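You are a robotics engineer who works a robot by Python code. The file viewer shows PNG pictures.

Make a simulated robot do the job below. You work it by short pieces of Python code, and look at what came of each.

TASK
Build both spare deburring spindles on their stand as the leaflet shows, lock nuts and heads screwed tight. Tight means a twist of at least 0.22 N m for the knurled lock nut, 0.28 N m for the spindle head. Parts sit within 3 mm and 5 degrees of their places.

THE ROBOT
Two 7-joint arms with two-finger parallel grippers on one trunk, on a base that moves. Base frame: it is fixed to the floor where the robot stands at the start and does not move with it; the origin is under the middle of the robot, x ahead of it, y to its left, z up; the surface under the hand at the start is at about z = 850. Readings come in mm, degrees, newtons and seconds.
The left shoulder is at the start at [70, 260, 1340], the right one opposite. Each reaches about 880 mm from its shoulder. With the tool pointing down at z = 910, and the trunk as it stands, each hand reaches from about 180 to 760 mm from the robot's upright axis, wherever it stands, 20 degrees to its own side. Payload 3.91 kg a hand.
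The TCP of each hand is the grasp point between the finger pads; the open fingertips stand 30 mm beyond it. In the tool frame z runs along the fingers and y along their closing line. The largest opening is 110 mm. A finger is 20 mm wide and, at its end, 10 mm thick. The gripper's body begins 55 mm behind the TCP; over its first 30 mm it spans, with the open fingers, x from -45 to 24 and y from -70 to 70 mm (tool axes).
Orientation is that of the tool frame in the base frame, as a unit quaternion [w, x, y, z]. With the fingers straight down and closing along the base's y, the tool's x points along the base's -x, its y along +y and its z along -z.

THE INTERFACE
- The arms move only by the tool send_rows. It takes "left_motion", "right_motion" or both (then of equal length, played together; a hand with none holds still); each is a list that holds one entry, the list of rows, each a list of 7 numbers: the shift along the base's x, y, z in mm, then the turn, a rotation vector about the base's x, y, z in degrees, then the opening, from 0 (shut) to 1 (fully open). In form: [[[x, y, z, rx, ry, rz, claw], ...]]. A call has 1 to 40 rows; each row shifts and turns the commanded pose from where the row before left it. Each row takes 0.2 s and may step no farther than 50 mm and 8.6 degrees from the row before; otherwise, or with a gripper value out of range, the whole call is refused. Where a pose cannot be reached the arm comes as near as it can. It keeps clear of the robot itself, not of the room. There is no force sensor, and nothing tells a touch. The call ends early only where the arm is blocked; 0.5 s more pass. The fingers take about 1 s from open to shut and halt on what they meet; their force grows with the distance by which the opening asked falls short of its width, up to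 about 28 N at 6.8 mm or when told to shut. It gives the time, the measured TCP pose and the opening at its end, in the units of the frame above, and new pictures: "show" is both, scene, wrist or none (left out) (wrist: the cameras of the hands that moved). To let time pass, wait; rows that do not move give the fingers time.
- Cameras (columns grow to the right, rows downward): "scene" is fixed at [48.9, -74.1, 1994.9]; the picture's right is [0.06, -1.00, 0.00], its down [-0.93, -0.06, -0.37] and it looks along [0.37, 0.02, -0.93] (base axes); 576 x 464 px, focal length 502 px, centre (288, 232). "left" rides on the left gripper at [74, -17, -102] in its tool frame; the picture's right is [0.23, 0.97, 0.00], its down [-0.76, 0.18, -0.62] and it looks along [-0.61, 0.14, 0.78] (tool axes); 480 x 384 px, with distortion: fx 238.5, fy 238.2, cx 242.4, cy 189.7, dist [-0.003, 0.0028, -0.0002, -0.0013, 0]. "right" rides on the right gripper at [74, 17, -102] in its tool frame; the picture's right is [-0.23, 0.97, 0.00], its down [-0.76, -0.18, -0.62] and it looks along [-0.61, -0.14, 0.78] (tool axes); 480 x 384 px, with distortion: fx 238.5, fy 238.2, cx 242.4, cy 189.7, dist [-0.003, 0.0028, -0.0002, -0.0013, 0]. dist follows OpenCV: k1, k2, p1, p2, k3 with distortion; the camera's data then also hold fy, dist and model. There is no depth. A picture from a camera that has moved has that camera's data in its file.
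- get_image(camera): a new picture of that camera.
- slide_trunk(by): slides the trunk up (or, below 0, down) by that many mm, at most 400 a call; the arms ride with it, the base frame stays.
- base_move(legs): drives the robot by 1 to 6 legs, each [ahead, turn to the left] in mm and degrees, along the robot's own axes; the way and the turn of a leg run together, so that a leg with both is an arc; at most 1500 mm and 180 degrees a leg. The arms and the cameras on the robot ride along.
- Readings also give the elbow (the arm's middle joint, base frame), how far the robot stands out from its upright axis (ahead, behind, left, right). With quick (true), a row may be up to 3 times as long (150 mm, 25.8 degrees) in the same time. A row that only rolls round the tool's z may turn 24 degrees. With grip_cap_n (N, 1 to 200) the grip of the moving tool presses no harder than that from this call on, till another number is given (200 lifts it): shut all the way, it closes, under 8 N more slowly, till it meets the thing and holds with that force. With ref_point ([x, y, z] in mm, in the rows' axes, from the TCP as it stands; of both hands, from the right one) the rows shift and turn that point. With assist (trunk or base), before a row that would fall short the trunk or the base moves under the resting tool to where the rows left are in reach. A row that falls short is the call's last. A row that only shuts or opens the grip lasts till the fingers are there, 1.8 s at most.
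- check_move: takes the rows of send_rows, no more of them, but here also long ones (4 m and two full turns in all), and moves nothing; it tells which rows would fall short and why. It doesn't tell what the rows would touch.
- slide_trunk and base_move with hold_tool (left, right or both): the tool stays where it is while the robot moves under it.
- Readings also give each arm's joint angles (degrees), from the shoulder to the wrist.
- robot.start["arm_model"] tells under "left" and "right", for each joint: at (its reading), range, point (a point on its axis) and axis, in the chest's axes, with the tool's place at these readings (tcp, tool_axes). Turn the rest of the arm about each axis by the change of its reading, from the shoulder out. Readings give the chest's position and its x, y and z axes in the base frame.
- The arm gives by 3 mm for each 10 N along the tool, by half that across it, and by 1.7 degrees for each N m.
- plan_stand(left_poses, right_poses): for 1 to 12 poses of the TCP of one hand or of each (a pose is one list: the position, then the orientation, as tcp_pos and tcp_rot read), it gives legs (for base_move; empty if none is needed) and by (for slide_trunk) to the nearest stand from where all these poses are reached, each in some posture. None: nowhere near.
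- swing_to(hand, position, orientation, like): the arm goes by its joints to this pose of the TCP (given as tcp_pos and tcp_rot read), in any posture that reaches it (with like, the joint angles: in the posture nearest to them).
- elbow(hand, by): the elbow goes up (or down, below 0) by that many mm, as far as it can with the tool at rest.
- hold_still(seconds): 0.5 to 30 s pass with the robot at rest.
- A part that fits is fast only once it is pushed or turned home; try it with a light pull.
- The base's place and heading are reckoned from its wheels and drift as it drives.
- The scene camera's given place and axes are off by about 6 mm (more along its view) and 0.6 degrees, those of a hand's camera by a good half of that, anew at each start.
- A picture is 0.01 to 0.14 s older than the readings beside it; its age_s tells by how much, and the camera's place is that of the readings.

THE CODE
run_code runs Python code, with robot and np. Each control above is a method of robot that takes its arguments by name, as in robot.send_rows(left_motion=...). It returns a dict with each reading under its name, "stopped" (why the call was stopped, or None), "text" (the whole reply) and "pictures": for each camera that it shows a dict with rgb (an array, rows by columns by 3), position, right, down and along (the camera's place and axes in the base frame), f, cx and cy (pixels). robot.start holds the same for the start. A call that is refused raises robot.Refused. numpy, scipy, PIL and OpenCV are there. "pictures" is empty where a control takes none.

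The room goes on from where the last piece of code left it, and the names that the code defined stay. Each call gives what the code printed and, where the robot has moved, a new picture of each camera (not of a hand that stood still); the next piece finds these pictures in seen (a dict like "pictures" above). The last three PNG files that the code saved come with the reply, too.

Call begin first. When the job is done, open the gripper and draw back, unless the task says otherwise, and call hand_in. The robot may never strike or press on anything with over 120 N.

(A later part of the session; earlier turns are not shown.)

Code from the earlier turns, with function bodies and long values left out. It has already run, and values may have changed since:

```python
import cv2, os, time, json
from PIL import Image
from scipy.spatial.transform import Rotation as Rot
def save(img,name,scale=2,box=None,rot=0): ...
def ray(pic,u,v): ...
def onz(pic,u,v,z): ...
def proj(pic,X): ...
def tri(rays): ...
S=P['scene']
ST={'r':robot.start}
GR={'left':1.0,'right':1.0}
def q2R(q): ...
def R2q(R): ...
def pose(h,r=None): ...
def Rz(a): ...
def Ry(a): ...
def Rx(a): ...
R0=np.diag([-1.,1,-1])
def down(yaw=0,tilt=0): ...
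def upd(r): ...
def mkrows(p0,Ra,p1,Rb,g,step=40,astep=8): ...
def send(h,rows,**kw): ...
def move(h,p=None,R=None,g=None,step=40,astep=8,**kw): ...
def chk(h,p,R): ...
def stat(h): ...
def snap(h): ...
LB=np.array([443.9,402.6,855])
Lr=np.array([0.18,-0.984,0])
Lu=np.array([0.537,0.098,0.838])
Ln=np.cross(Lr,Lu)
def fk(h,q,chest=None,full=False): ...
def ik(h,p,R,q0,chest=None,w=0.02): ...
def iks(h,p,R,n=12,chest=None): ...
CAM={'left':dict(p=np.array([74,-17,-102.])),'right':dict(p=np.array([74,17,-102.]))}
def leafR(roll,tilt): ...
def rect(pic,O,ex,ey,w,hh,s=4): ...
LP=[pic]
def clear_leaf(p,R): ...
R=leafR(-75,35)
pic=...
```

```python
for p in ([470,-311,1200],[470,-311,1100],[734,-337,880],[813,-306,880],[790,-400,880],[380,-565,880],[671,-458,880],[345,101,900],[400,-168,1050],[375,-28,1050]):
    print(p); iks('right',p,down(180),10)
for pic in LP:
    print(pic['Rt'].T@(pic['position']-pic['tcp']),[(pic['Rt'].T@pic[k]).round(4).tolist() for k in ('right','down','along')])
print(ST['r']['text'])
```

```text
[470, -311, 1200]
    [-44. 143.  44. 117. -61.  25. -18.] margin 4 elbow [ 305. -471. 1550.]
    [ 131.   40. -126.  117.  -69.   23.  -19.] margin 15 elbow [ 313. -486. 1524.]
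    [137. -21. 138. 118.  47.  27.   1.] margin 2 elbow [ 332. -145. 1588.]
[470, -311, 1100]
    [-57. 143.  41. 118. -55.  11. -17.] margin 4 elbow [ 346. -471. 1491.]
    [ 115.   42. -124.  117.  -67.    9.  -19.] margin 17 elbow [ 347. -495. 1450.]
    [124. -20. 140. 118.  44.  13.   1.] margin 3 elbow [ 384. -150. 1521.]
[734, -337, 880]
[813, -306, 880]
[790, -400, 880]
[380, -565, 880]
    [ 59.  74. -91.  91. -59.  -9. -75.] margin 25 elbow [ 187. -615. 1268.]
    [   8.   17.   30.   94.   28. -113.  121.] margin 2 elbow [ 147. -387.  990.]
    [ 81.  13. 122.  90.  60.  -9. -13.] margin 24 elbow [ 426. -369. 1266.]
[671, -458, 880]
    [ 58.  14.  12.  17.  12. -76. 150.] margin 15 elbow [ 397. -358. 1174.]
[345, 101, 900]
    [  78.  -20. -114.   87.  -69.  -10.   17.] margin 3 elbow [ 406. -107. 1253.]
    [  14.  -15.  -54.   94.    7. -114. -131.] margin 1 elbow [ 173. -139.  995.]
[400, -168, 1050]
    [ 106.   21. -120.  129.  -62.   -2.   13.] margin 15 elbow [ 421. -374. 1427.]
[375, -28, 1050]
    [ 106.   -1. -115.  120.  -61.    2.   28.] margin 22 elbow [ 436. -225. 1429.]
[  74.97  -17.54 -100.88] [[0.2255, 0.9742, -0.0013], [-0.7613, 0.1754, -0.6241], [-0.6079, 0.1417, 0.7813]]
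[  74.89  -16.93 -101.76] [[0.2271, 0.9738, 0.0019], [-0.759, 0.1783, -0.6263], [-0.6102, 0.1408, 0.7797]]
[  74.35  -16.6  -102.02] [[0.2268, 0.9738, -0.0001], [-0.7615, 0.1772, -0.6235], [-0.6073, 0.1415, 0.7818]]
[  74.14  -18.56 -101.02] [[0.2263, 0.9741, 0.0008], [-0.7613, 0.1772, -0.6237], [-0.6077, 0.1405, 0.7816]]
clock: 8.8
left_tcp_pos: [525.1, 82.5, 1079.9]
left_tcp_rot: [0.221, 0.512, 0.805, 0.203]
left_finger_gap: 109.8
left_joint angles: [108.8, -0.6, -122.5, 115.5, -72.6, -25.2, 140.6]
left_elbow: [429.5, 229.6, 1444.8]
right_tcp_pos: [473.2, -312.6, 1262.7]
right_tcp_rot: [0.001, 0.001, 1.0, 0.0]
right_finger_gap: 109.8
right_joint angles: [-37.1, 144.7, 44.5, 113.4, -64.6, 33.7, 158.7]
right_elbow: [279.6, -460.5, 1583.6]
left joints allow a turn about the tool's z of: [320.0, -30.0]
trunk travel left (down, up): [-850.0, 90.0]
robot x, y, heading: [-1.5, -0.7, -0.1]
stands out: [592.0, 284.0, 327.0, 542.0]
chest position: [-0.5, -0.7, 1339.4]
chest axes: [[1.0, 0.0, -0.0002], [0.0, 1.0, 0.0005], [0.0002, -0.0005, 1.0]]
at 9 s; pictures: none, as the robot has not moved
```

```python
CMD={}
LOG=[]
def sync(h):
    CMD[h]=pose(h)
def swing(h,p,R,like):
    r=upd(robot.swing_to(hand=h,position=[float(x) for x in p],orientation=R2q(R),like=[float(x) for x in like]))
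    CMD[h]=(np.array(p,float),R.copy()); return r
def go(h,p=None,R=None,g=None,step=40,astep=8,extra=0,**kw):
    p0,Ra=CMD[h]
    p=p0 if p is None else np.array(p,float)
    if R is None: R=Ra
    if g is None: g=GR[h]
    rows=mkrows(p0,Ra,p,R,g,step,astep)+[[0,0,0,0,0,0,float(g)]]*extra
    r=send(h,rows,**kw)
    CMD[h]=(p.copy(),R.copy())
    pm,Rm=pose(h); e=pm-p; ea=Rot.from_matrix(Rm@R.T).as_rotvec(degrees=True)
    if r.get('stopped') or np.linalg.norm(e)>4.5 or np.linalg.norm(ea)>1.5: print('  !! off by',e,ea)
    if r.get('stopped'):
        print(r['text'][:600]); sync(h); raise RuntimeError('stopped')
    return r
def snap(h):
    r=robot.get_image(camera=h); pic=r['pictures'][h]
    if h!='scene':
        pic['tcp'],pic['Rt']=pose(h); pic['gap']=ST['r'][h+'_finger_gap']; pic['hand']=h
        pic['cmd']=CMD.get(h); pic['q']=list(ST['r'][h+'_joint angles']); pic['chest']=list(ST['r']['chest position']); pic['base']=list(ST['r']['robot x, y, heading'])
        pic['id']=len(LOG); LOG.append(pic)
    return pic
sync('left')
go('left',[430,130,1100],down(-75))
go('left',[380,230,1060],down(-170)); stat('left')
try:
    swing('right',[470,-311,1200],down(180),[131,40,-126,117,-69,23,-19]); stat('right')
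except robot.Refused as e: print(e)
```

```text
left [ 379.6  231.6 1061.6] z [ 0.   -0.01 -1.  ] yaw -170.0 gap 109.8 J [109.1, 32.1, -122.7, 136.1, -62.8, -4.1, 18.3] elb [388.4, 439.7, 1433.0] chest z 1340.6
it found no way there; nothing moved
at 14 s; pictures: scene, left
```

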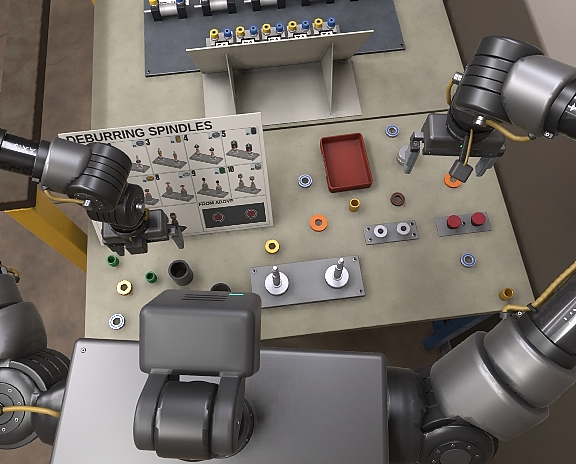

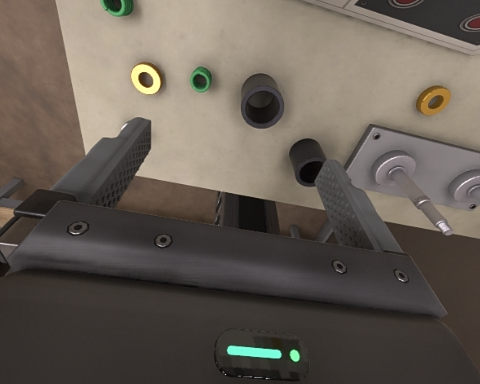

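```python
Rp=robot.start['pictures']['right']
save(Rp['rgb'],'a.png',3)
for uv in [(1110,0),(1160,160),(1335,780),(700,845),(213,840),(232,100)]: print(uv,onz(S,uv[0]/2.5,uv[1]/2.5,850))
o1,d1=ray(S,1275/2.5,0); o2,d2=ray(S,1440/2.5,310/2.5); n=np.cross(d1,d2); print('dado dir',np.cross(n,[0,0,1])/np.linalg.norm(np.cross(n,[0,0,1])))
for uv in [(0,232),(33,258)]:
    o,d=ray(Rp,*uv); t=((o1-o)@n)/(d@n); print(o+t*d)
for z in (1000,1100,1200,1300): print(z,onz(S,576,124,z))
```

```text
(1110, 0) [1288.34 -470.62  850.  ]
(1160, 160) [1050.34 -513.99  850.  ]
(1335, 780) [ 343.13 -625.4   850.  ]
(700, 845) [248.27 -43.96 850.  ]
(213, 840) [226.12 397.34 850.  ]
(232, 100) [1072.59  555.03  850.  ]
dado dir [ 0.96  0.29 -0.  ]
[ 545.35 -622.29 1173.75]
[ 583.05 -598.83 1187.93]
1000 [ 759.4  -705.31 1000.  ]
1100 [ 687.99 -641.87 1100.  ]
1200 [ 616.58 -578.42 1200.  ]
1300 [ 545.16 -514.98 1300.  ]
at 14 s; pictures: a.png
```

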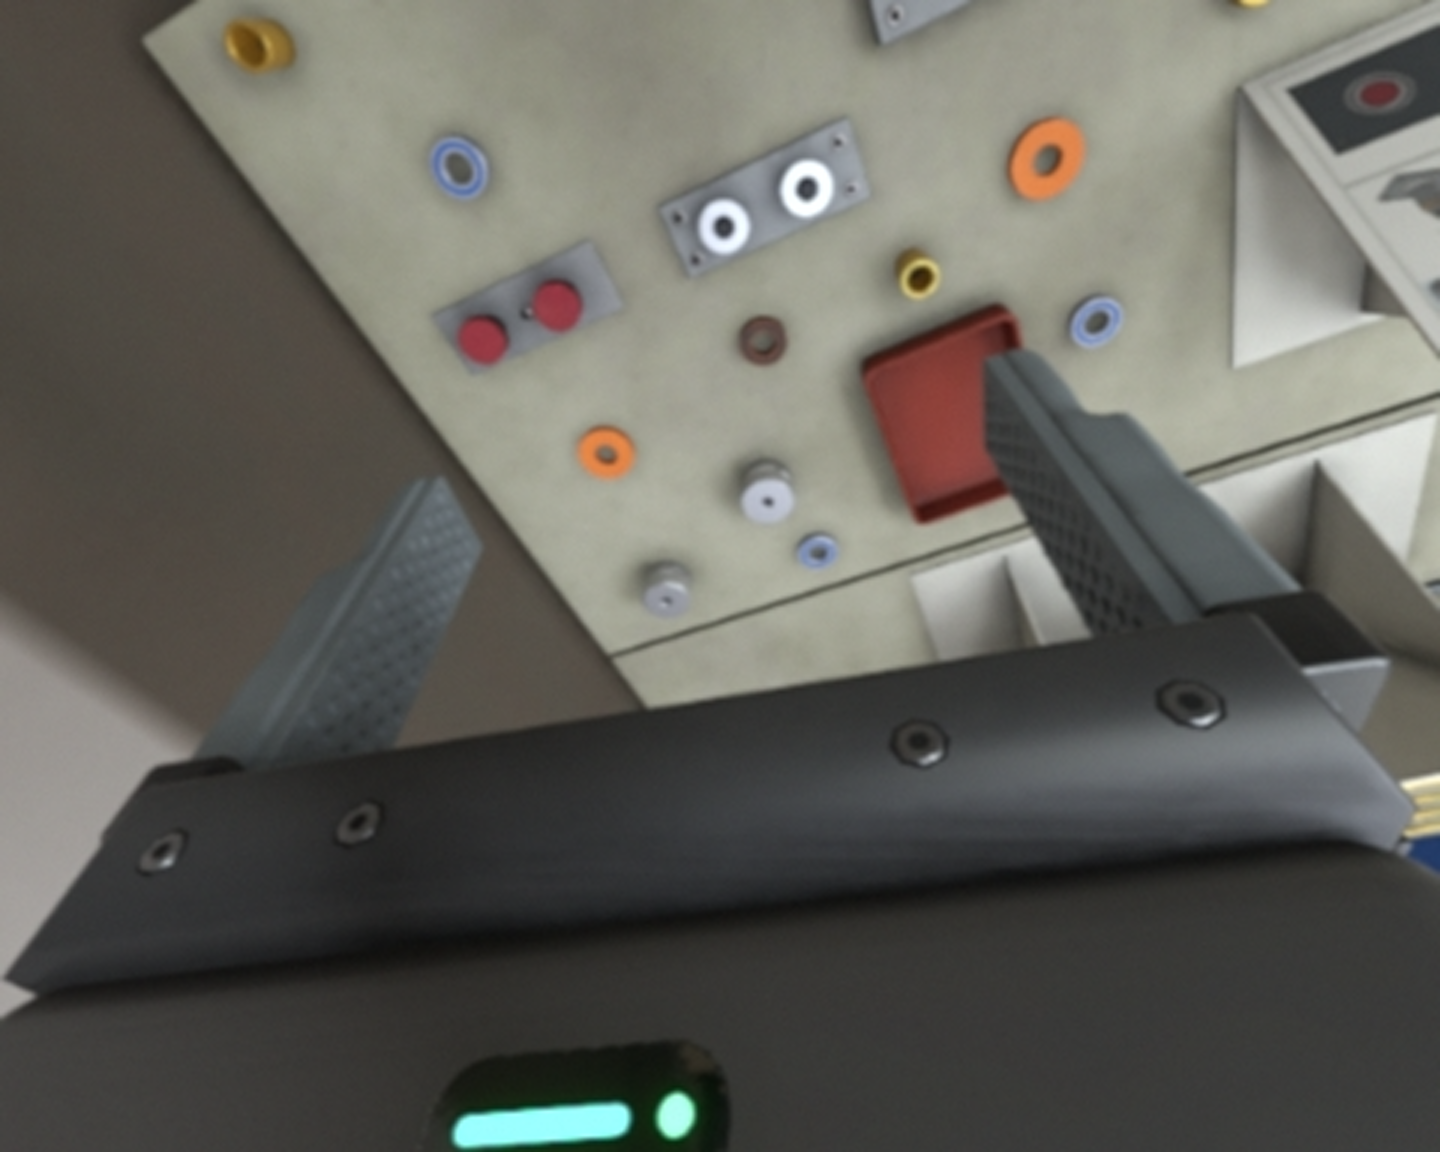

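```python
go('left',[340,330,1080],down(-170)); stat('left'); p1=snap('left')
go('left',[280,450,1100],down(-150)); stat('left'); p2=snap('left')
save(p1['rgb'],'a.png',2.5,(0,0,480,260)); save(p2['rgb'],'b.png',2.5,(0,0,480,260))
```

```text
left [ 338.9  332.6 1080. ] z [ 0. -0. -1.] yaw -170.1 gap 109.8 J [123.0, 49.1, -138.2, 143.8, -60.0, -4.1, 4.5] elb [305.3, 532.9, 1464.0] chest z 1339.9
  !! off by [  54.8 -106.1  -19.1] [ -0.22  -0.06 -18.52]
left [ 334.8  343.9 1080.9] z [ 0. -0. -1.] yaw -168.5 gap 109.8 J [128.2, 48.2, -147.0, 143.7, -54.6, -4.8, 2.8] elb [295.2, 528.8, 1485.7] chest z 1342.3
at 16 s; pictures: scene, left, a.png, b.png
```

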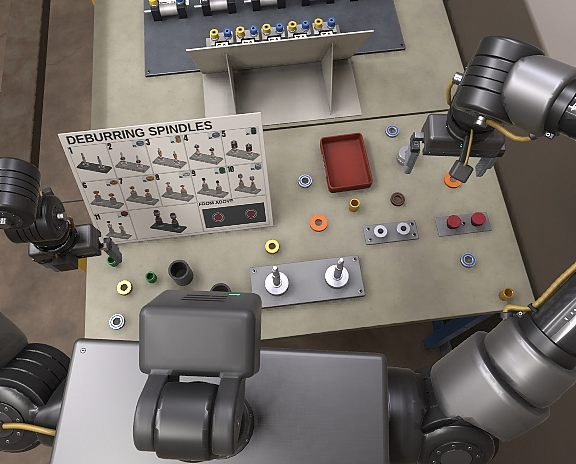

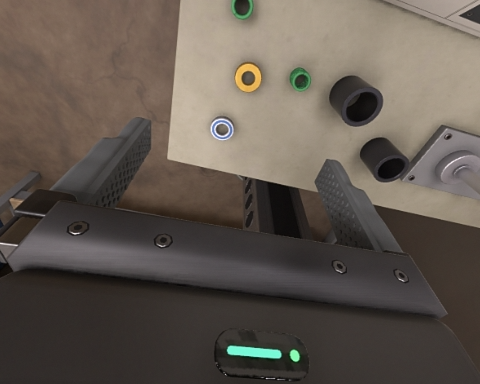

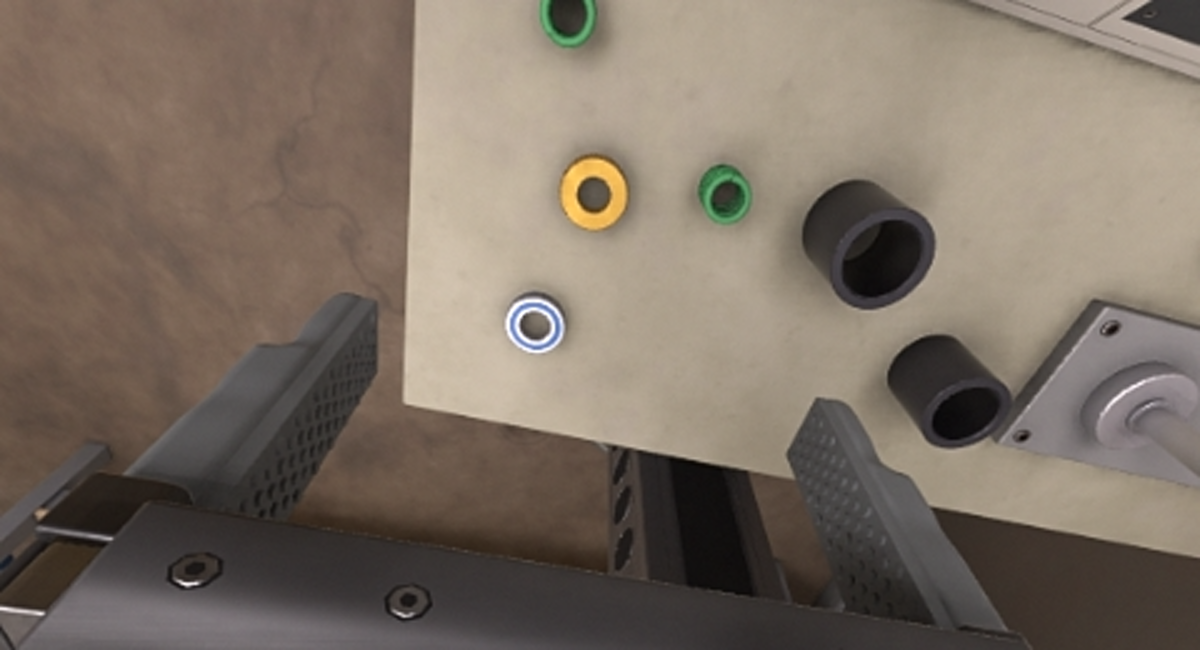

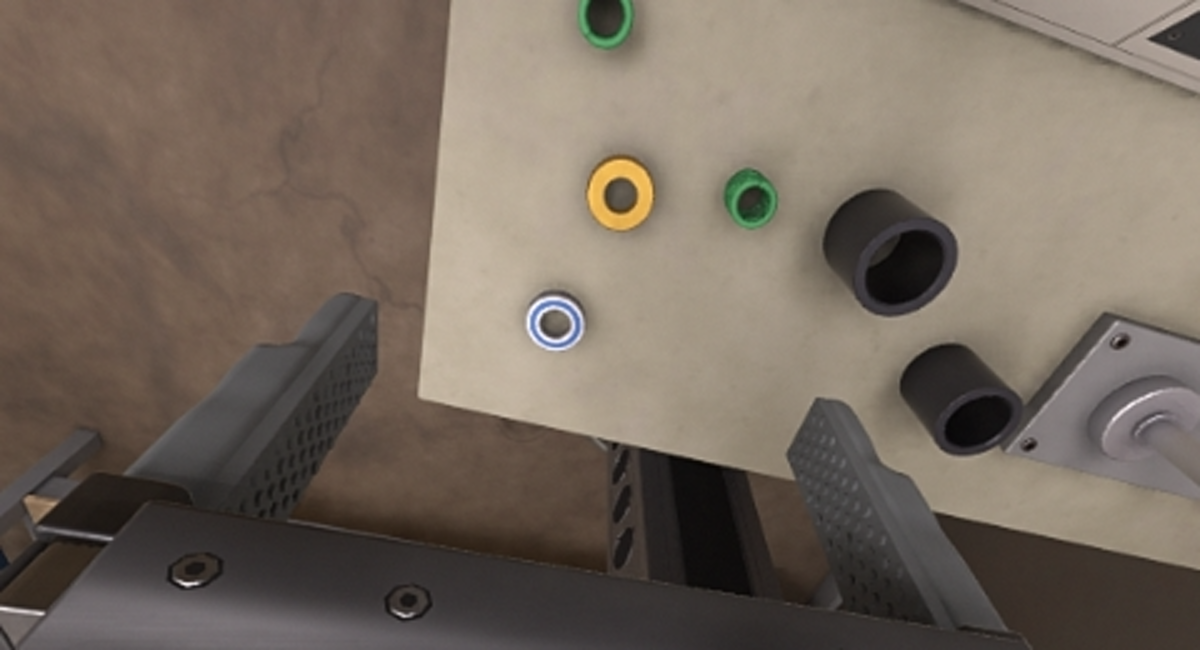

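```python
print(ST['r']['text'])
def go(h,p=None,R=None,g=None,step=40,astep=8,extra=0,check=True,**kw):
    p0,Ra=CMD[h]
    p=p0 if p is None else np.array(p,float)
    if R is None: R=Ra
    if g is None: g=GR[h]
    rows=mkrows(p0,Ra,p,R,g,step,astep)+[[0,0,0,0,0,0,float(g)]]*extra
    if check:
        t=robot.check_move(**{h+'_motion':[rows[:40]]})['text']
        if 'every row is in reach' not in t: raise RuntimeError(t)
    r=send(h,rows,**kw)
    CMD[h]=(p.copy(),R.copy())
    pm,Rm=pose(h); e=pm-p; ea=Rot.from_matrix(Rm@R.T).as_rotvec(degrees=True)
    if r.get('stopped') or np.linalg.norm(e)>4.5 or np.linalg.norm(ea)>1.5: print('  !! off by',e,ea)
    if r.get('stopped') or 'short' in r['text']:
        print(r['text'][:600]); sync(h); raise RuntimeError('stopped')
    return r
sync('left')
go('left',[380,400,1040],down(-160)); 
go('left',[350,560,1000],down(-135)); stat('left'); p1=snap('left')
go('left',[330,600,900],down(-135,10)); stat('left'); p2=snap('left')
save(p1['rgb'],'a.png',2.5,(0,0,480,260)); save(p2['rgb'],'b.png',2.5,(0,0,480,260))
```

```text
clock: 15.7
left_tcp_pos: [334.8, 343.9, 1080.9]
left_tcp_rot: [0.002, 0.995, 0.1, 0.0]
left_finger_gap: 109.8
left_joint angles: [128.2, 48.2, -147.0, 143.7, -54.6, -4.8, 2.8]
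left_elbow: [295.2, 528.8, 1485.7]
left hand out of reach, approached as far as the arm can: row 1 (row 1: joint 3, 4 at its end (1 is at the shoulder); short by 22.0 mm and 3.0 degrees)
right_tcp_pos: [472.5, -310.7, 1262.1]
right_tcp_rot: [0.001, 0.001, 1.0, 0.0]
right_finger_gap: 109.8
right_joint angles: [-37.3, 144.7, 44.4, 113.5, -64.4, 33.4, 158.8]
right_elbow: [282.3, -461.6, 1584.4]
left joints allow a turn about the tool's z of: [170.0, -160.0]
trunk travel left (down, up): [-850.0, 90.0]
robot x, y, heading: [-1.5, -0.7, -0.1]
stands out: [525.0, 284.0, 610.0, 542.0]
chest position: [0.5, 0.4, 1342.3]
chest axes: [[1.0, 0.0, 0.0], [0.0, 1.0, 0.0], [0.0, 0.0, 1.0]]
left [ 349.7  556.4 1001.5] z [ 0. -0. -1.] yaw -134.9 gap 109.8 J [111.0, 82.9, -129.7, 109.8, -71.3, -3.8, -19.6] elb [145.1, 635.5, 1342.3] chest z 1337.6
left [331.7 597.  898.4] z [-0.12 -0.12 -0.98] yaw -134.9 gap 109.8 J [86.0, 76.7, -125.1, 87.8, -56.8, 8.8, -33.8] elb [182.0, 623.8, 1308.8] chest z 1333.8
at 20 s; pictures: scene, left, a.png, b.png
```

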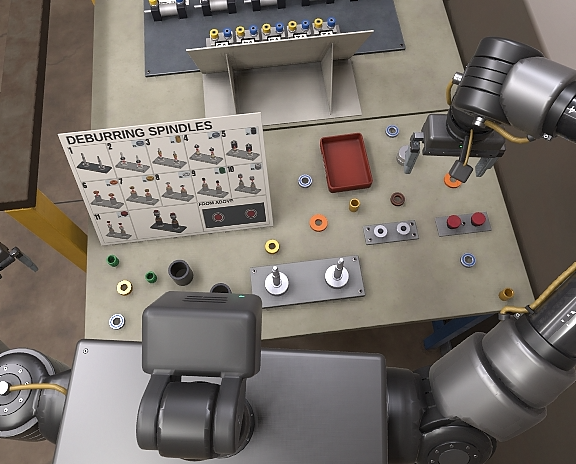

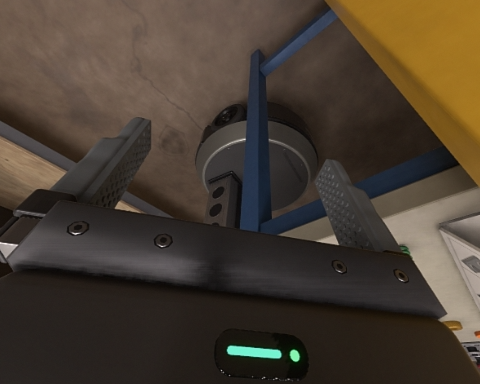

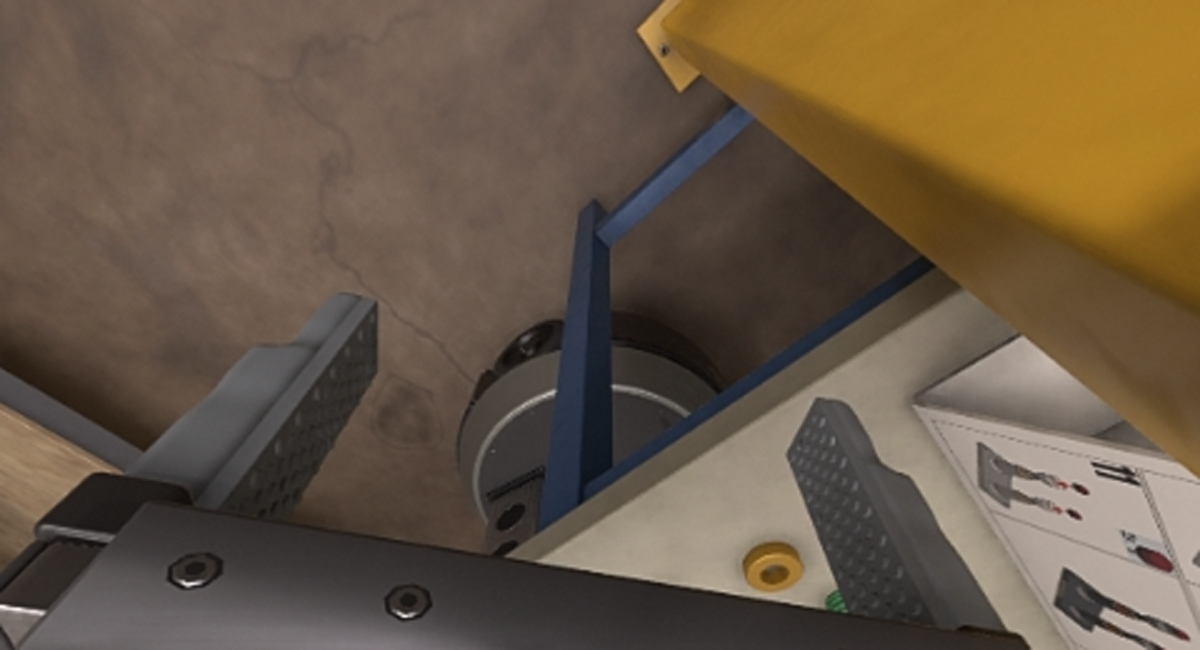

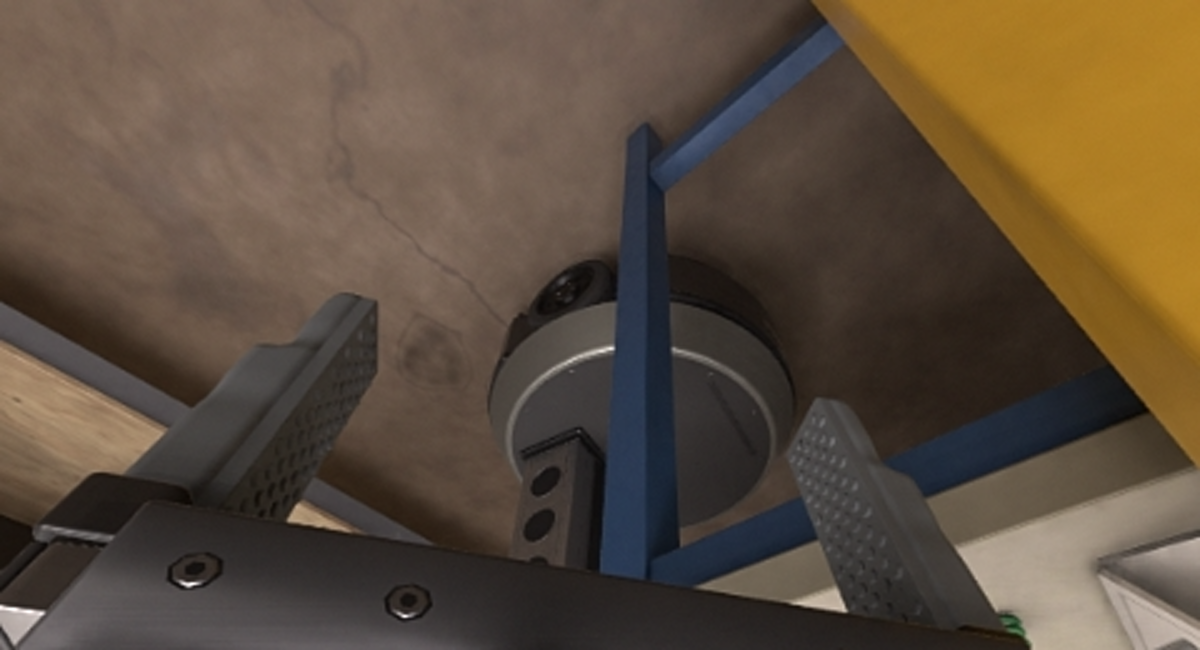

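```python
print('post plate',onz(p1,640/2.5,30/2.5,5),onz(p1,683/2.5,92/2.5,5),onz(p1,668/2.5,22/2.5,5))
print('leg',onz(p1,595/2.5,200/2.5,0),onz(p2,645/2.5,122/2.5,0))
print('behind',onz(p2,0,303/2.5,0),onz(p2,430/2.5,540/2.5,0),onz(p1,0,370/2.5,0),onz(p1,135/2.5,450/2.5,0))
print('base',onz(p2,490/2.5,410/2.5,200),onz(p2,793/2.5,410/2.5,200))
S2=seen['scene']; save(S2['rgb'],'a.png',4,(0,0,200,400))
for z in (850,1000,1100,1200,1400): print(z,onz(S2,38,208,z),onz(S2,52,20,z))
print(p2['position'])
```

```text
post plate [415.97 561.33   5.  ] [434.41 458.84   5.  ] [455.6  547.92   5.  ]
leg [232.31 396.92   0.  ] [231.68 398.47   0.  ]
behind [-1017.63   771.14     0.  ] [-838.35 -240.34    0.  ] [-991.25  765.14    0.  ] [-949.88  497.59    0.  ]
base [-202.    189.44  200.  ] [262.21 -74.22 200.  ]
850 [534.45 582.41 850.  ] [1139.8   690.88  850.  ]
1000 [ 470.83  496.39 1000.  ] [ 996.88  590.66 1000.  ]
1100 [ 428.42  439.05 1100.  ] [ 901.59  523.84 1100.  ]
1200 [ 386.01  381.71 1200.  ] [ 806.31  457.02 1200.  ]
1400 [ 301.19  267.03 1400.  ] [ 615.74  323.39 1400.  ]
[385.2 673.2 985.8]
at 20 s; pictures: a.png
```

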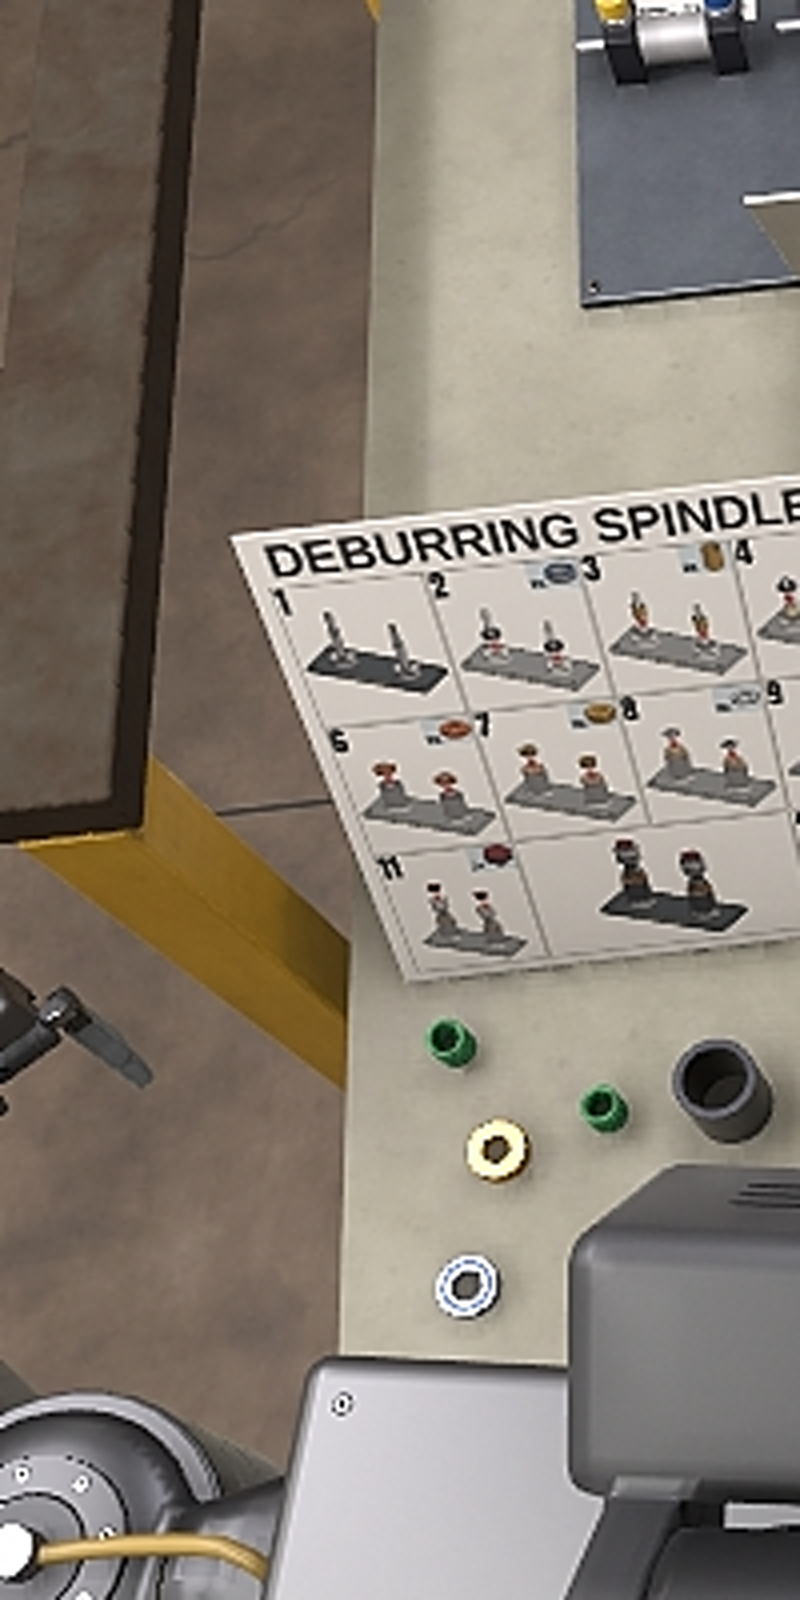

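```python
go('left',[300,570,930],down(-135,5)); go('left',[320,520,1000],down(-145)); go('left',[350,300,1020],down(-170)); stat('left')
for nm,uv,z in [('headB',(667,598),885),('headA',(768,498),885),('bearB',(818,551),860),('orB',(606,453),857),('spB',(245,44),880)]: print(nm,onz(Rp,uv[0]/3,uv[1]/3,z))
for cz in (1340,1290,1240,1190,1140):
    q=np.array([80,10,-110,70,-60,-10,10.]); last=None
    for x in range(560,860,10):
        q2,e=ik('right',np.array([x,-300,880.]),down(180),q,chest=[0,0,cz])
        if e>0.5: break
        q=q2; last=x
    print(cz,last,q.round(0))
```

```text
left [ 350.2  296.9 1018.1] z [-0.  0. -1.] yaw -169.9 gap 109.8 J [99.2, 46.5, -117.3, 139.7, -71.7, -11.3, 10.0] elb [350.1, 516.8, 1361.1] chest z 1332.4
headB [ 792.11 -440.03  885.  ]
headA [ 709.4  -332.69  885.  ]
bearB [ 790.12 -302.48  860.  ]
orB [ 655.83 -453.22  857.  ]
spB [ 359.68 -553.41  880.  ]
1340 680 [  76.    4. -147.   19.  -46.   44.  -48.]
1290 690 [  83.    6. -143.   26.  -51.   42.  -51.]
1240 700 [  88.    6. -144.   29.  -55.   44.  -52.]
1190 710 [  92.    5. -147.   26.  -58.   50.  -54.]
1140 710 [  98.    6. -147.   32.  -60.   51.  -54.]
at 25 s; pictures: scene, left
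```

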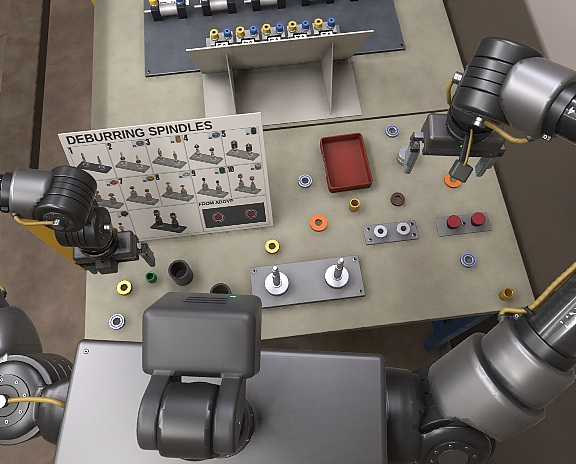

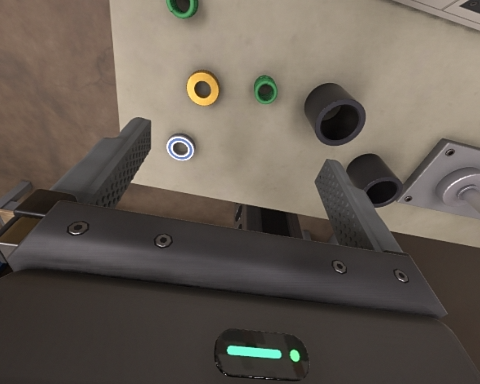

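```python
go('left',[390,200,1080],down(-170))
go('left',[390,200,1090],down(-165,42)); stat('left'); p1=snap('left')
go('left',[350,260,1090],down(-150,50)); stat('left'); p2=snap('left')
save(p1['rgb'],'a.png',2.5,(0,0,480,260),2); save(p2['rgb'],'b.png',2.5,(0,0,480,260),2)
```

```text
left [ 391.3  196.9 1088.6] z [-0.65 -0.17 -0.74] yaw -164.6 gap 109.8 J [101.3, 29.3, -116.0, 104.0, -69.7, 46.7, -2.1] elb [407.1, 420.7, 1391.5] chest z 1338.3
left [ 351.4  256.8 1090.8] z [-0.67 -0.38 -0.64] yaw -149.5 gap 109.8 J [98.6, 46.2, -115.9, 110.7, -66.5, 48.9, 4.4] elb [350.8, 516.3, 1370.3] chest z 1341.8
at 29 s; pictures: scene, left, a.png, b.png
```

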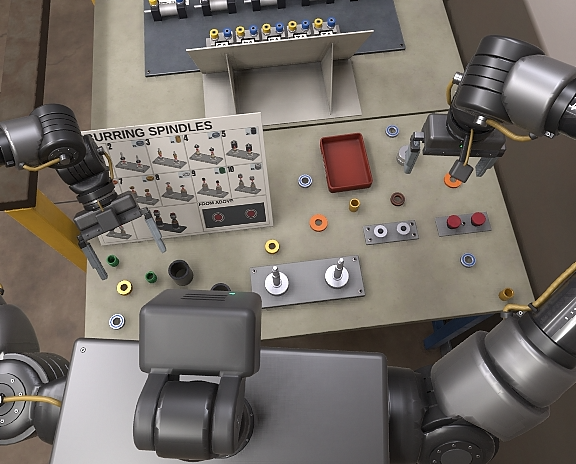

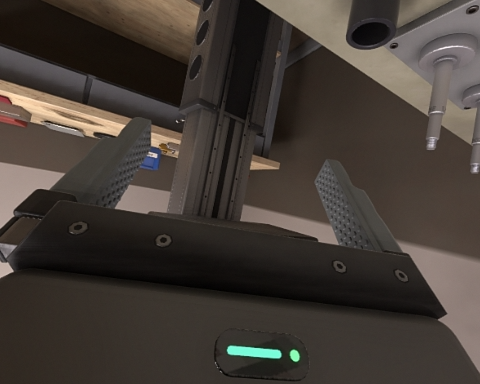

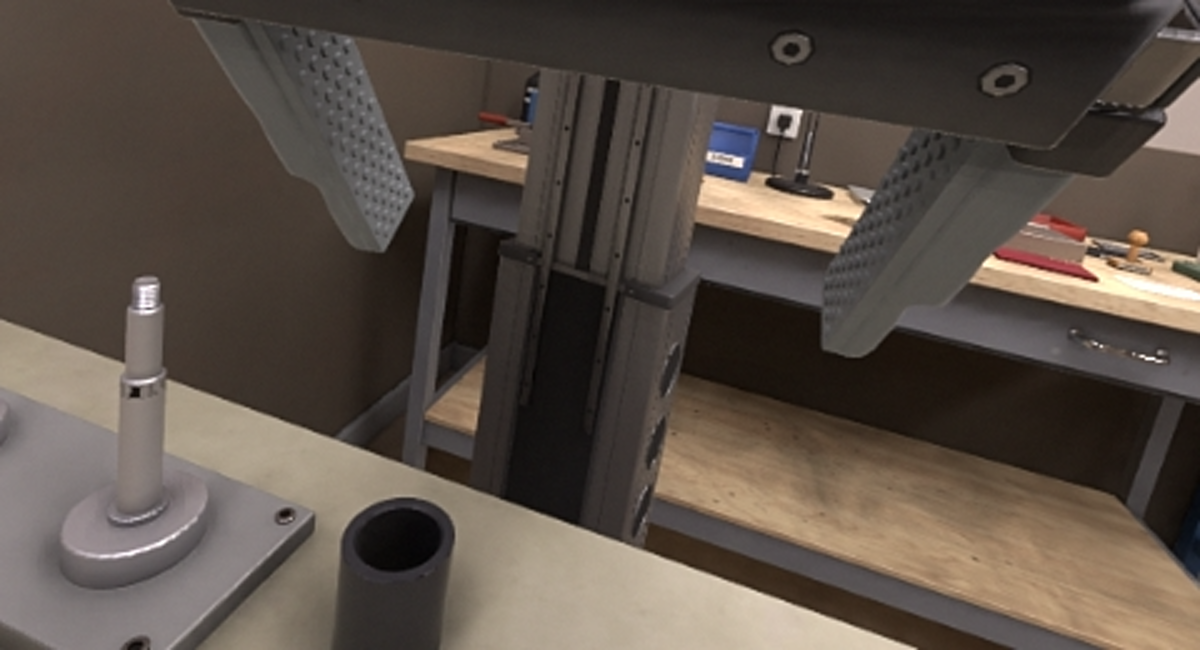

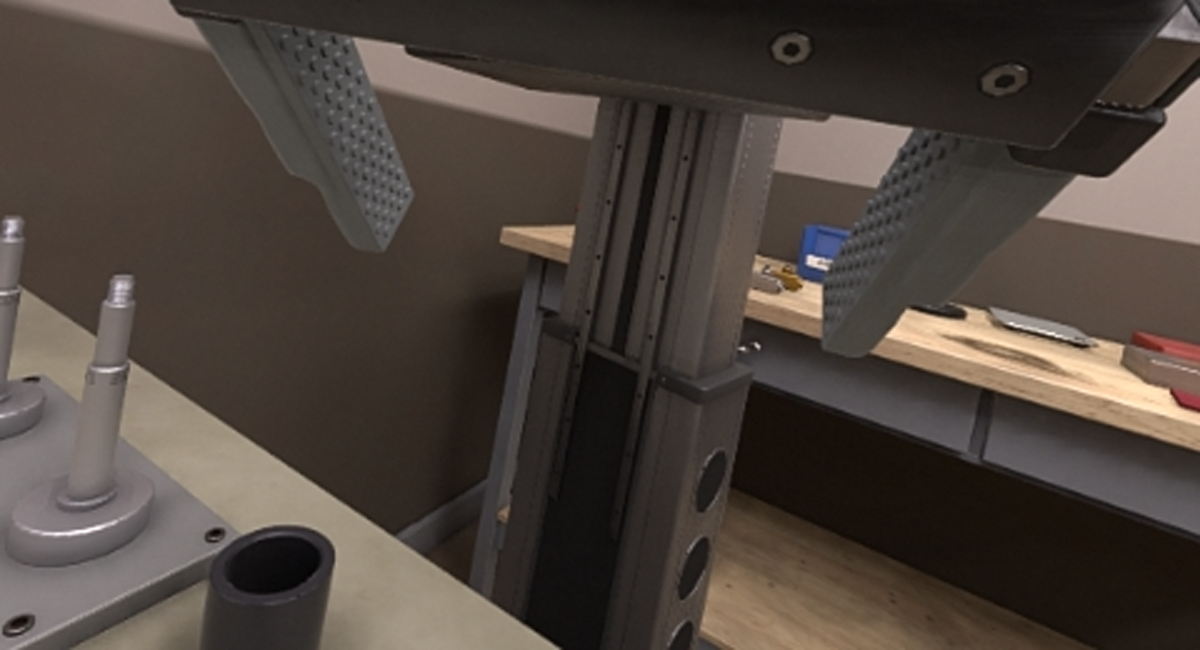

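```python
def r2(pic,x,y): return ray(pic,(1200-x)/2.5,(650-y)/2.5)
for nm,a,b in [('col collar front-left',(668,305),(702,398)),('col collar right',(502,250),(543,325)),('bench corner',(406,145),(502,230)),('shaft tip',(146,280),(122,278)),('shaft shoulder',(144,374),(109,367)),('shaft foot',(138,510),(88,495)),('housing top',(398,536),(272,560)),('screw',(286,515),(215,535))]:
    print(nm,tri([r2(p1,*a),r2(p2,*b)]))
o,d=r2(p2,408,48); print(o,d, o+d*(140-o[0])/d[0])
o,d=r2(p2,825,118); print(o,d, o+d*(188-o[1])/d[1])
for uv in [(700,205),(1200,320)]:
    o,d=r2(p1,*uv); print(o+d*(900-o[2])/d[2])
```

```text
col collar front-left (array([-67.02, 101.13, 891.25]), [0.9453881355260642, 0.9453881355259279])
col collar right (array([-55.76, -97.33, 898.18]), [0.6713131167787973, 0.6713131167786986])
bench corner (array([-493.22, -639.21,  891.52]), [0.2951251587589989, 0.2951251587588427])
shaft tip (array([358.13, -21.89, 995.55]), [0.22539785929917425, 0.22539785929923245])
shaft shoulder (array([357.34, -23.31, 949.42]), [0.007873929550266688, 0.007873929550255055])
shaft foot (array([359.24, -20.73, 883.2 ]), [1.3135773391110666, 1.3135773391109582])
housing top (array([324.69, 102.33, 906.79]), [0.534772939986564, 0.5347729399868044])
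screw (array([312.8 ,  20.54, 867.44]), [0.3155473890836206, 0.31554738908365104])
[ 451.2  333.6 1098.9] [-0.54 -0.83  0.11] [ 140.   -147.46 1162.95]
[ 451.2  333.6 1098.9] [-0.94 -0.31  0.12] [   9.24  188.   1155.07]
[-565.71   -0.67  900.  ]
[-603.99  725.69  900.  ]
at 29 s; pictures: none, as the robot has not moved
```

```python
go('left',[370,230,1090],down(-170)); 
qa=np.array(ST['r']['right_joint angles'])
def path(qs,n=6):
    for a,b in zip(qs[:-1],qs[1:]):
        for t in np.linspace(0,1,n):
            q=np.array(a)*(1-t)+np.array(b)*t; p,R,pts=fk('right',q,full=True); print(q.round(0),'tcp',p.round(0),'z',R[:,2].round(2),'elb',pts[3].round(0),'wr',pts[5].round(0))
        print()
path([qa,[131,40,-126,117,-69,23,-19]])
path([qa,[-30,100,30,113,-75,20,60],[110,80,-110,113,-75,20,0],[131,40,-126,117,-69,23,-19]],5)
```

```text
[-37. 145.  45. 113. -65.  34. 158.] tcp [ 472. -311. 1263.] z [ 0. -0. -1.] elb [ 279. -461. 1581.] wr [ 472. -311. 1453.]
[ -3. 124.  10. 114. -66.  32. 123.] tcp [ 406. -499. 1287.] z [ 0.19  0.11 -0.98] elb [ 111. -572. 1550.] wr [ 369. -519. 1472.]
[ 30. 103. -24. 115. -67.  30.  87.] tcp [ 371. -512. 1193.] z [ 0.26  0.41 -0.88] elb [  56. -632. 1413.] wr [ 322. -590. 1360.]
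[ 64.  82. -58. 115. -67.  27.  52.] tcp [ 413. -393. 1133.] z [ 0.12  0.63 -0.77] elb [ 147. -631. 1317.] wr [ 390. -513. 1279.]
[ 97.  61. -92. 116. -68.  25.  16.] tcp [ 445. -285. 1143.] z [-0.07  0.51 -0.86] elb [ 278. -576. 1363.] wr [ 458. -381. 1306.]
[ 131.   40. -126.  117.  -69.   23.  -19.] tcp [ 471. -306. 1201.] z [ 0.01  0.   -1.  ] elb [ 311. -484. 1524.] wr [ 468. -307. 1391.]

[-37. 145.  45. 113. -65.  34. 158.] tcp [ 472. -311. 1263.] z [ 0. -0. -1.] elb [ 279. -461. 1581.] wr [ 472. -311. 1453.]
[-35. 134.  41. 113. -67.  31. 134.] tcp [ 464. -377. 1247.] z [ 0.03  0.07 -1.  ] elb [ 246. -520. 1549.] wr [ 458. -390. 1436.]
[-33. 122.  37. 113. -70.  27. 109.] tcp [ 444. -433. 1217.] z [ 0.05  0.13 -0.99] elb [ 209. -570. 1506.] wr [ 434. -458. 1405.]
[-32. 111.  34. 113. -72.  24.  85.] tcp [ 416. -475. 1176.] z [ 0.06  0.2  -0.98] elb [ 171. -607. 1453.] wr [ 404. -513. 1361.]
[-30. 100.  30. 113. -75.  20.  60.] tcp [ 381. -499. 1125.] z [ 0.06  0.27 -0.96] elb [ 132. -630. 1393.] wr [ 370. -552. 1307.]

[-30. 100.  30. 113. -75.  20.  60.] tcp [ 381. -499. 1125.] z [ 0.06  0.27 -0.96] elb [ 132. -630. 1393.] wr [ 370. -552. 1307.]
[  5.  95.  -5. 113. -75.  20.  45.] tcp [ 359. -514. 1110.] z [ 0.09  0.33 -0.94] elb [  97. -638. 1370.] wr [ 341. -576. 1289.]
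[ 40.  90. -40. 113. -75.  20.  30.] tcp [ 361. -491. 1089.] z [ 0.09  0.41 -0.91] elb [  99. -639. 1337.] wr [ 344. -569. 1262.]
[ 75.  85. -75. 113. -75.  20.  15.] tcp [ 379. -460. 1085.] z [ 0.05  0.44 -0.9 ] elb [ 131. -635. 1328.] wr [ 368. -543. 1255.]
[ 110.   80. -110.  113.  -75.   20.    0.] tcp [ 396. -455. 1102.] z [ 0.03  0.36 -0.93] elb [ 161. -628. 1359.] wr [ 391. -524. 1279.]

[ 110.   80. -110.  113.  -75.   20.    0.] tcp [ 396. -455. 1102.] z [ 0.03  0.36 -0.93] elb [ 161. -628. 1359.] wr [ 391. -524. 1279.]
[ 115.   70. -114.  114.  -74.   21.   -5.] tcp [ 427. -411. 1126.] z [-0.    0.31 -0.95] elb [ 215. -606. 1392.] wr [ 427. -470. 1307.]
[ 120.   60. -118.  115.  -72.   22.  -10.] tcp [ 449. -370. 1152.] z [-0.01  0.23 -0.97] elb [ 259. -574. 1432.] wr [ 452. -414. 1337.]
[ 126.   50. -122.  116.  -70.   22.  -14.] tcp [ 463. -335. 1177.] z [-0.01  0.13 -0.99] elb [ 292. -533. 1477.] wr [ 465. -359. 1365.]
[ 131.   40. -126.  117.  -69.   23.  -19.] tcp [ 471. -306. 1201.] z [ 0.01  0.   -1.  ] elb [ 311. -484. 1524.] wr [ 468. -307. 1391.]
at 31 s; pictures: scene, left
```

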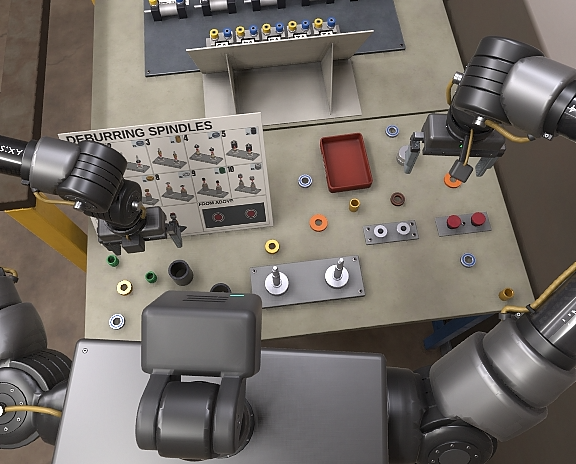

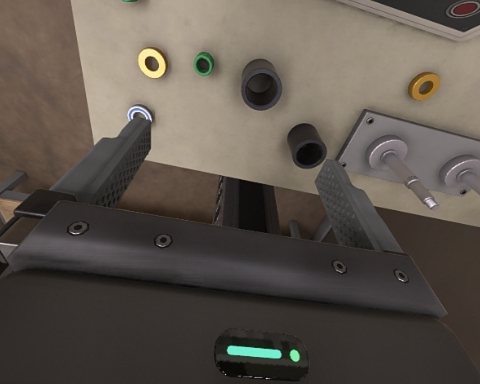

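```python
upd(robot.slide_trunk(by=80))
upd(robot.base_move(legs=[[0,45]])); print(ST['r']['text'])
sync('left'); sync('right')
print(fk('right',ST['r']['right_joint angles']))
```

```text
clock: 35.9
left_tcp_pos: [97.5, 423.8, 1170.7]
left_tcp_rot: [-0.001, 0.883, 0.469, -0.002]
left_finger_gap: 109.8
left_joint angles: [108.7, 33.8, -113.0, 139.7, -70.5, 1.0, 23.2]
left_elbow: [-48.4, 589.9, 1517.6]
right_tcp_pos: [554.8, 120.2, 1343.2]
right_tcp_rot: [0.001, -0.387, 0.922, -0.001]
right_finger_gap: 109.8
right_joint angles: [-37.2, 144.7, 44.4, 113.4, -64.5, 33.5, 158.7]
right_elbow: [527.6, -120.4, 1665.2]
trunk travel left (down, up): [-931.0, 9.0]
robot x, y, heading: [2.9, -1.5, 45.4]
stands out: [525.0, 284.0, 523.0, 540.0]
chest position: [-0.8, 0.5, 1420.4]
chest axes: [[0.7006, 0.7136, -0.0002], [-0.7136, 0.7006, -0.0007], [-0.0004, 0.0006, 1.0]]
(array([ 553.27,  120.37, 1342.56]), array([[-0.7 , -0.71,  0.  ],
       [-0.71,  0.7 , -0.  ],
       [-0.  , -0.  , -1.  ]]))
at 36 s; pictures: scene, right, left
```

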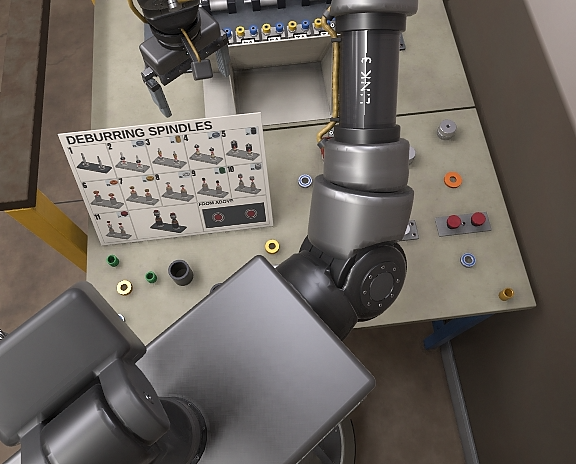

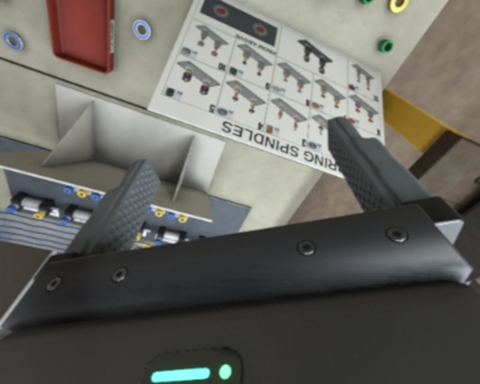

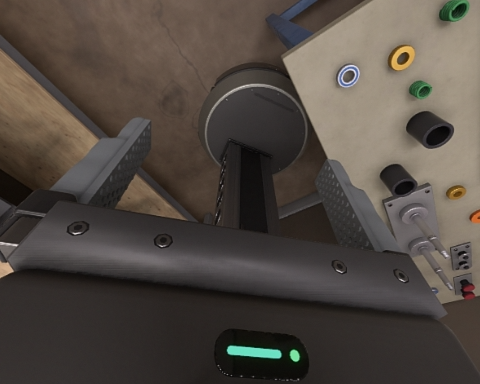

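```python
S45=seen['scene']
for q in ([13,113,-7,114,-66,31,105],[64,82,-58,115,-67,27,52],[125,42,-122,117,-69,20,-15]):
    p,R=fk('right',q); print(p)
    try:
        swing('right',p,R,q); stat('right')
    except robot.Refused as e:
        print(e); break
```

```text
[ 639.4  -101.77 1323.9 ]
right [ 640.2 -101.8 1324.7] z [-0.02  0.34 -0.94] yaw 59.0 gap 109.8 J [13.2, 112.5, -6.5, 114.3, -66.9, 30.6, 105.2] elb [483.1, -380.6, 1563.2] chest z 1421.5
[ 575.03   22.28 1217.65]
right [ 575.1   23.2 1217.3] z [-0.35  0.54 -0.77] yaw 122.6 gap 109.8 J [59.7, 81.5, -53.0, 114.9, -68.1, 26.5, 51.7] elb [553.2, -336.9, 1395.1] chest z 1423.2
[ 543.83  130.38 1261.39]
right [ 545.1  129.8 1260.9] z [-0.03  0.04 -1.  ] yaw -137.7 gap 109.8 J [125.1, 41.8, -121.7, 116.8, -69.4, 20.2, -15.0] elb [577.0, -112.5, 1581.0] chest z 1420.3
at 43 s; pictures: scene, right
```

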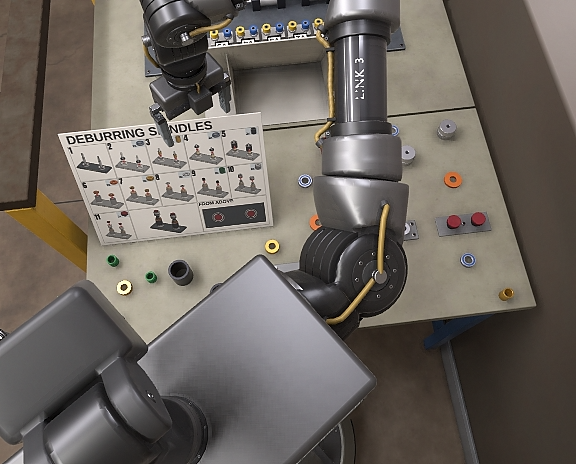

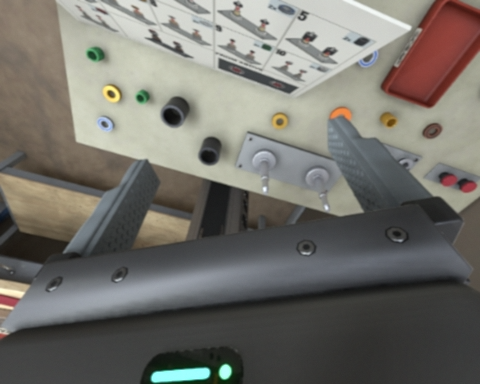

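```python
go('right',Rz(45)@np.array([440,-200,1240.]),down(225)); stat('right')
upd(robot.base_move(legs=[[0,-40.4]])); print(ST['r']['robot x, y, heading'],ST['r']['stands out'])
upd(robot.base_move(legs=[[160,0]])); print(ST['r']['text'])
sync('left'); sync('right')
```

```text
right [ 450.8  169.9 1239.1] z [ 0.  0. -1.] yaw -135.1 gap 109.8 J [121.5, 28.6, -117.4, 125.4, -65.3, 15.9, 4.3] elb [554.5, -27.7, 1589.5] chest z 1420.5
[-2.0, 0.3, 4.3] [538.0, 284.0, 522.0, 494.0]
clock: 48.8
left_tcp_pos: [509.6, 264.5, 1171.0]
left_tcp_rot: [-0.002, 0.992, 0.125, 0.001]
left_finger_gap: 109.8
left_joint angles: [108.7, 33.9, -113.0, 139.7, -70.5, 1.0, 23.2]
left_elbow: [512.7, 484.8, 1516.4]
right_tcp_pos: [606.5, -160.1, 1240.1]
right_tcp_rot: [0.0, 1.0, 0.03, 0.002]
right_finger_gap: 109.8
right_joint angles: [121.5, 28.7, -117.4, 125.3, -65.3, 15.9, 4.1]
right_elbow: [561.8, -378.4, 1589.2]
trunk travel left (down, up): [-931.0, 9.0]
robot x, y, heading: [160.2, 12.7, 4.0]
stands out: [534.0, 284.0, 522.0, 493.0]
chest position: [156.2, 11.0, 1420.8]
chest axes: [[0.9975, 0.0712, 0.003], [-0.0712, 0.9975, -0.0001], [-0.003, -0.0001, 1.0]]
at 49 s; pictures: scene, right, left
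```

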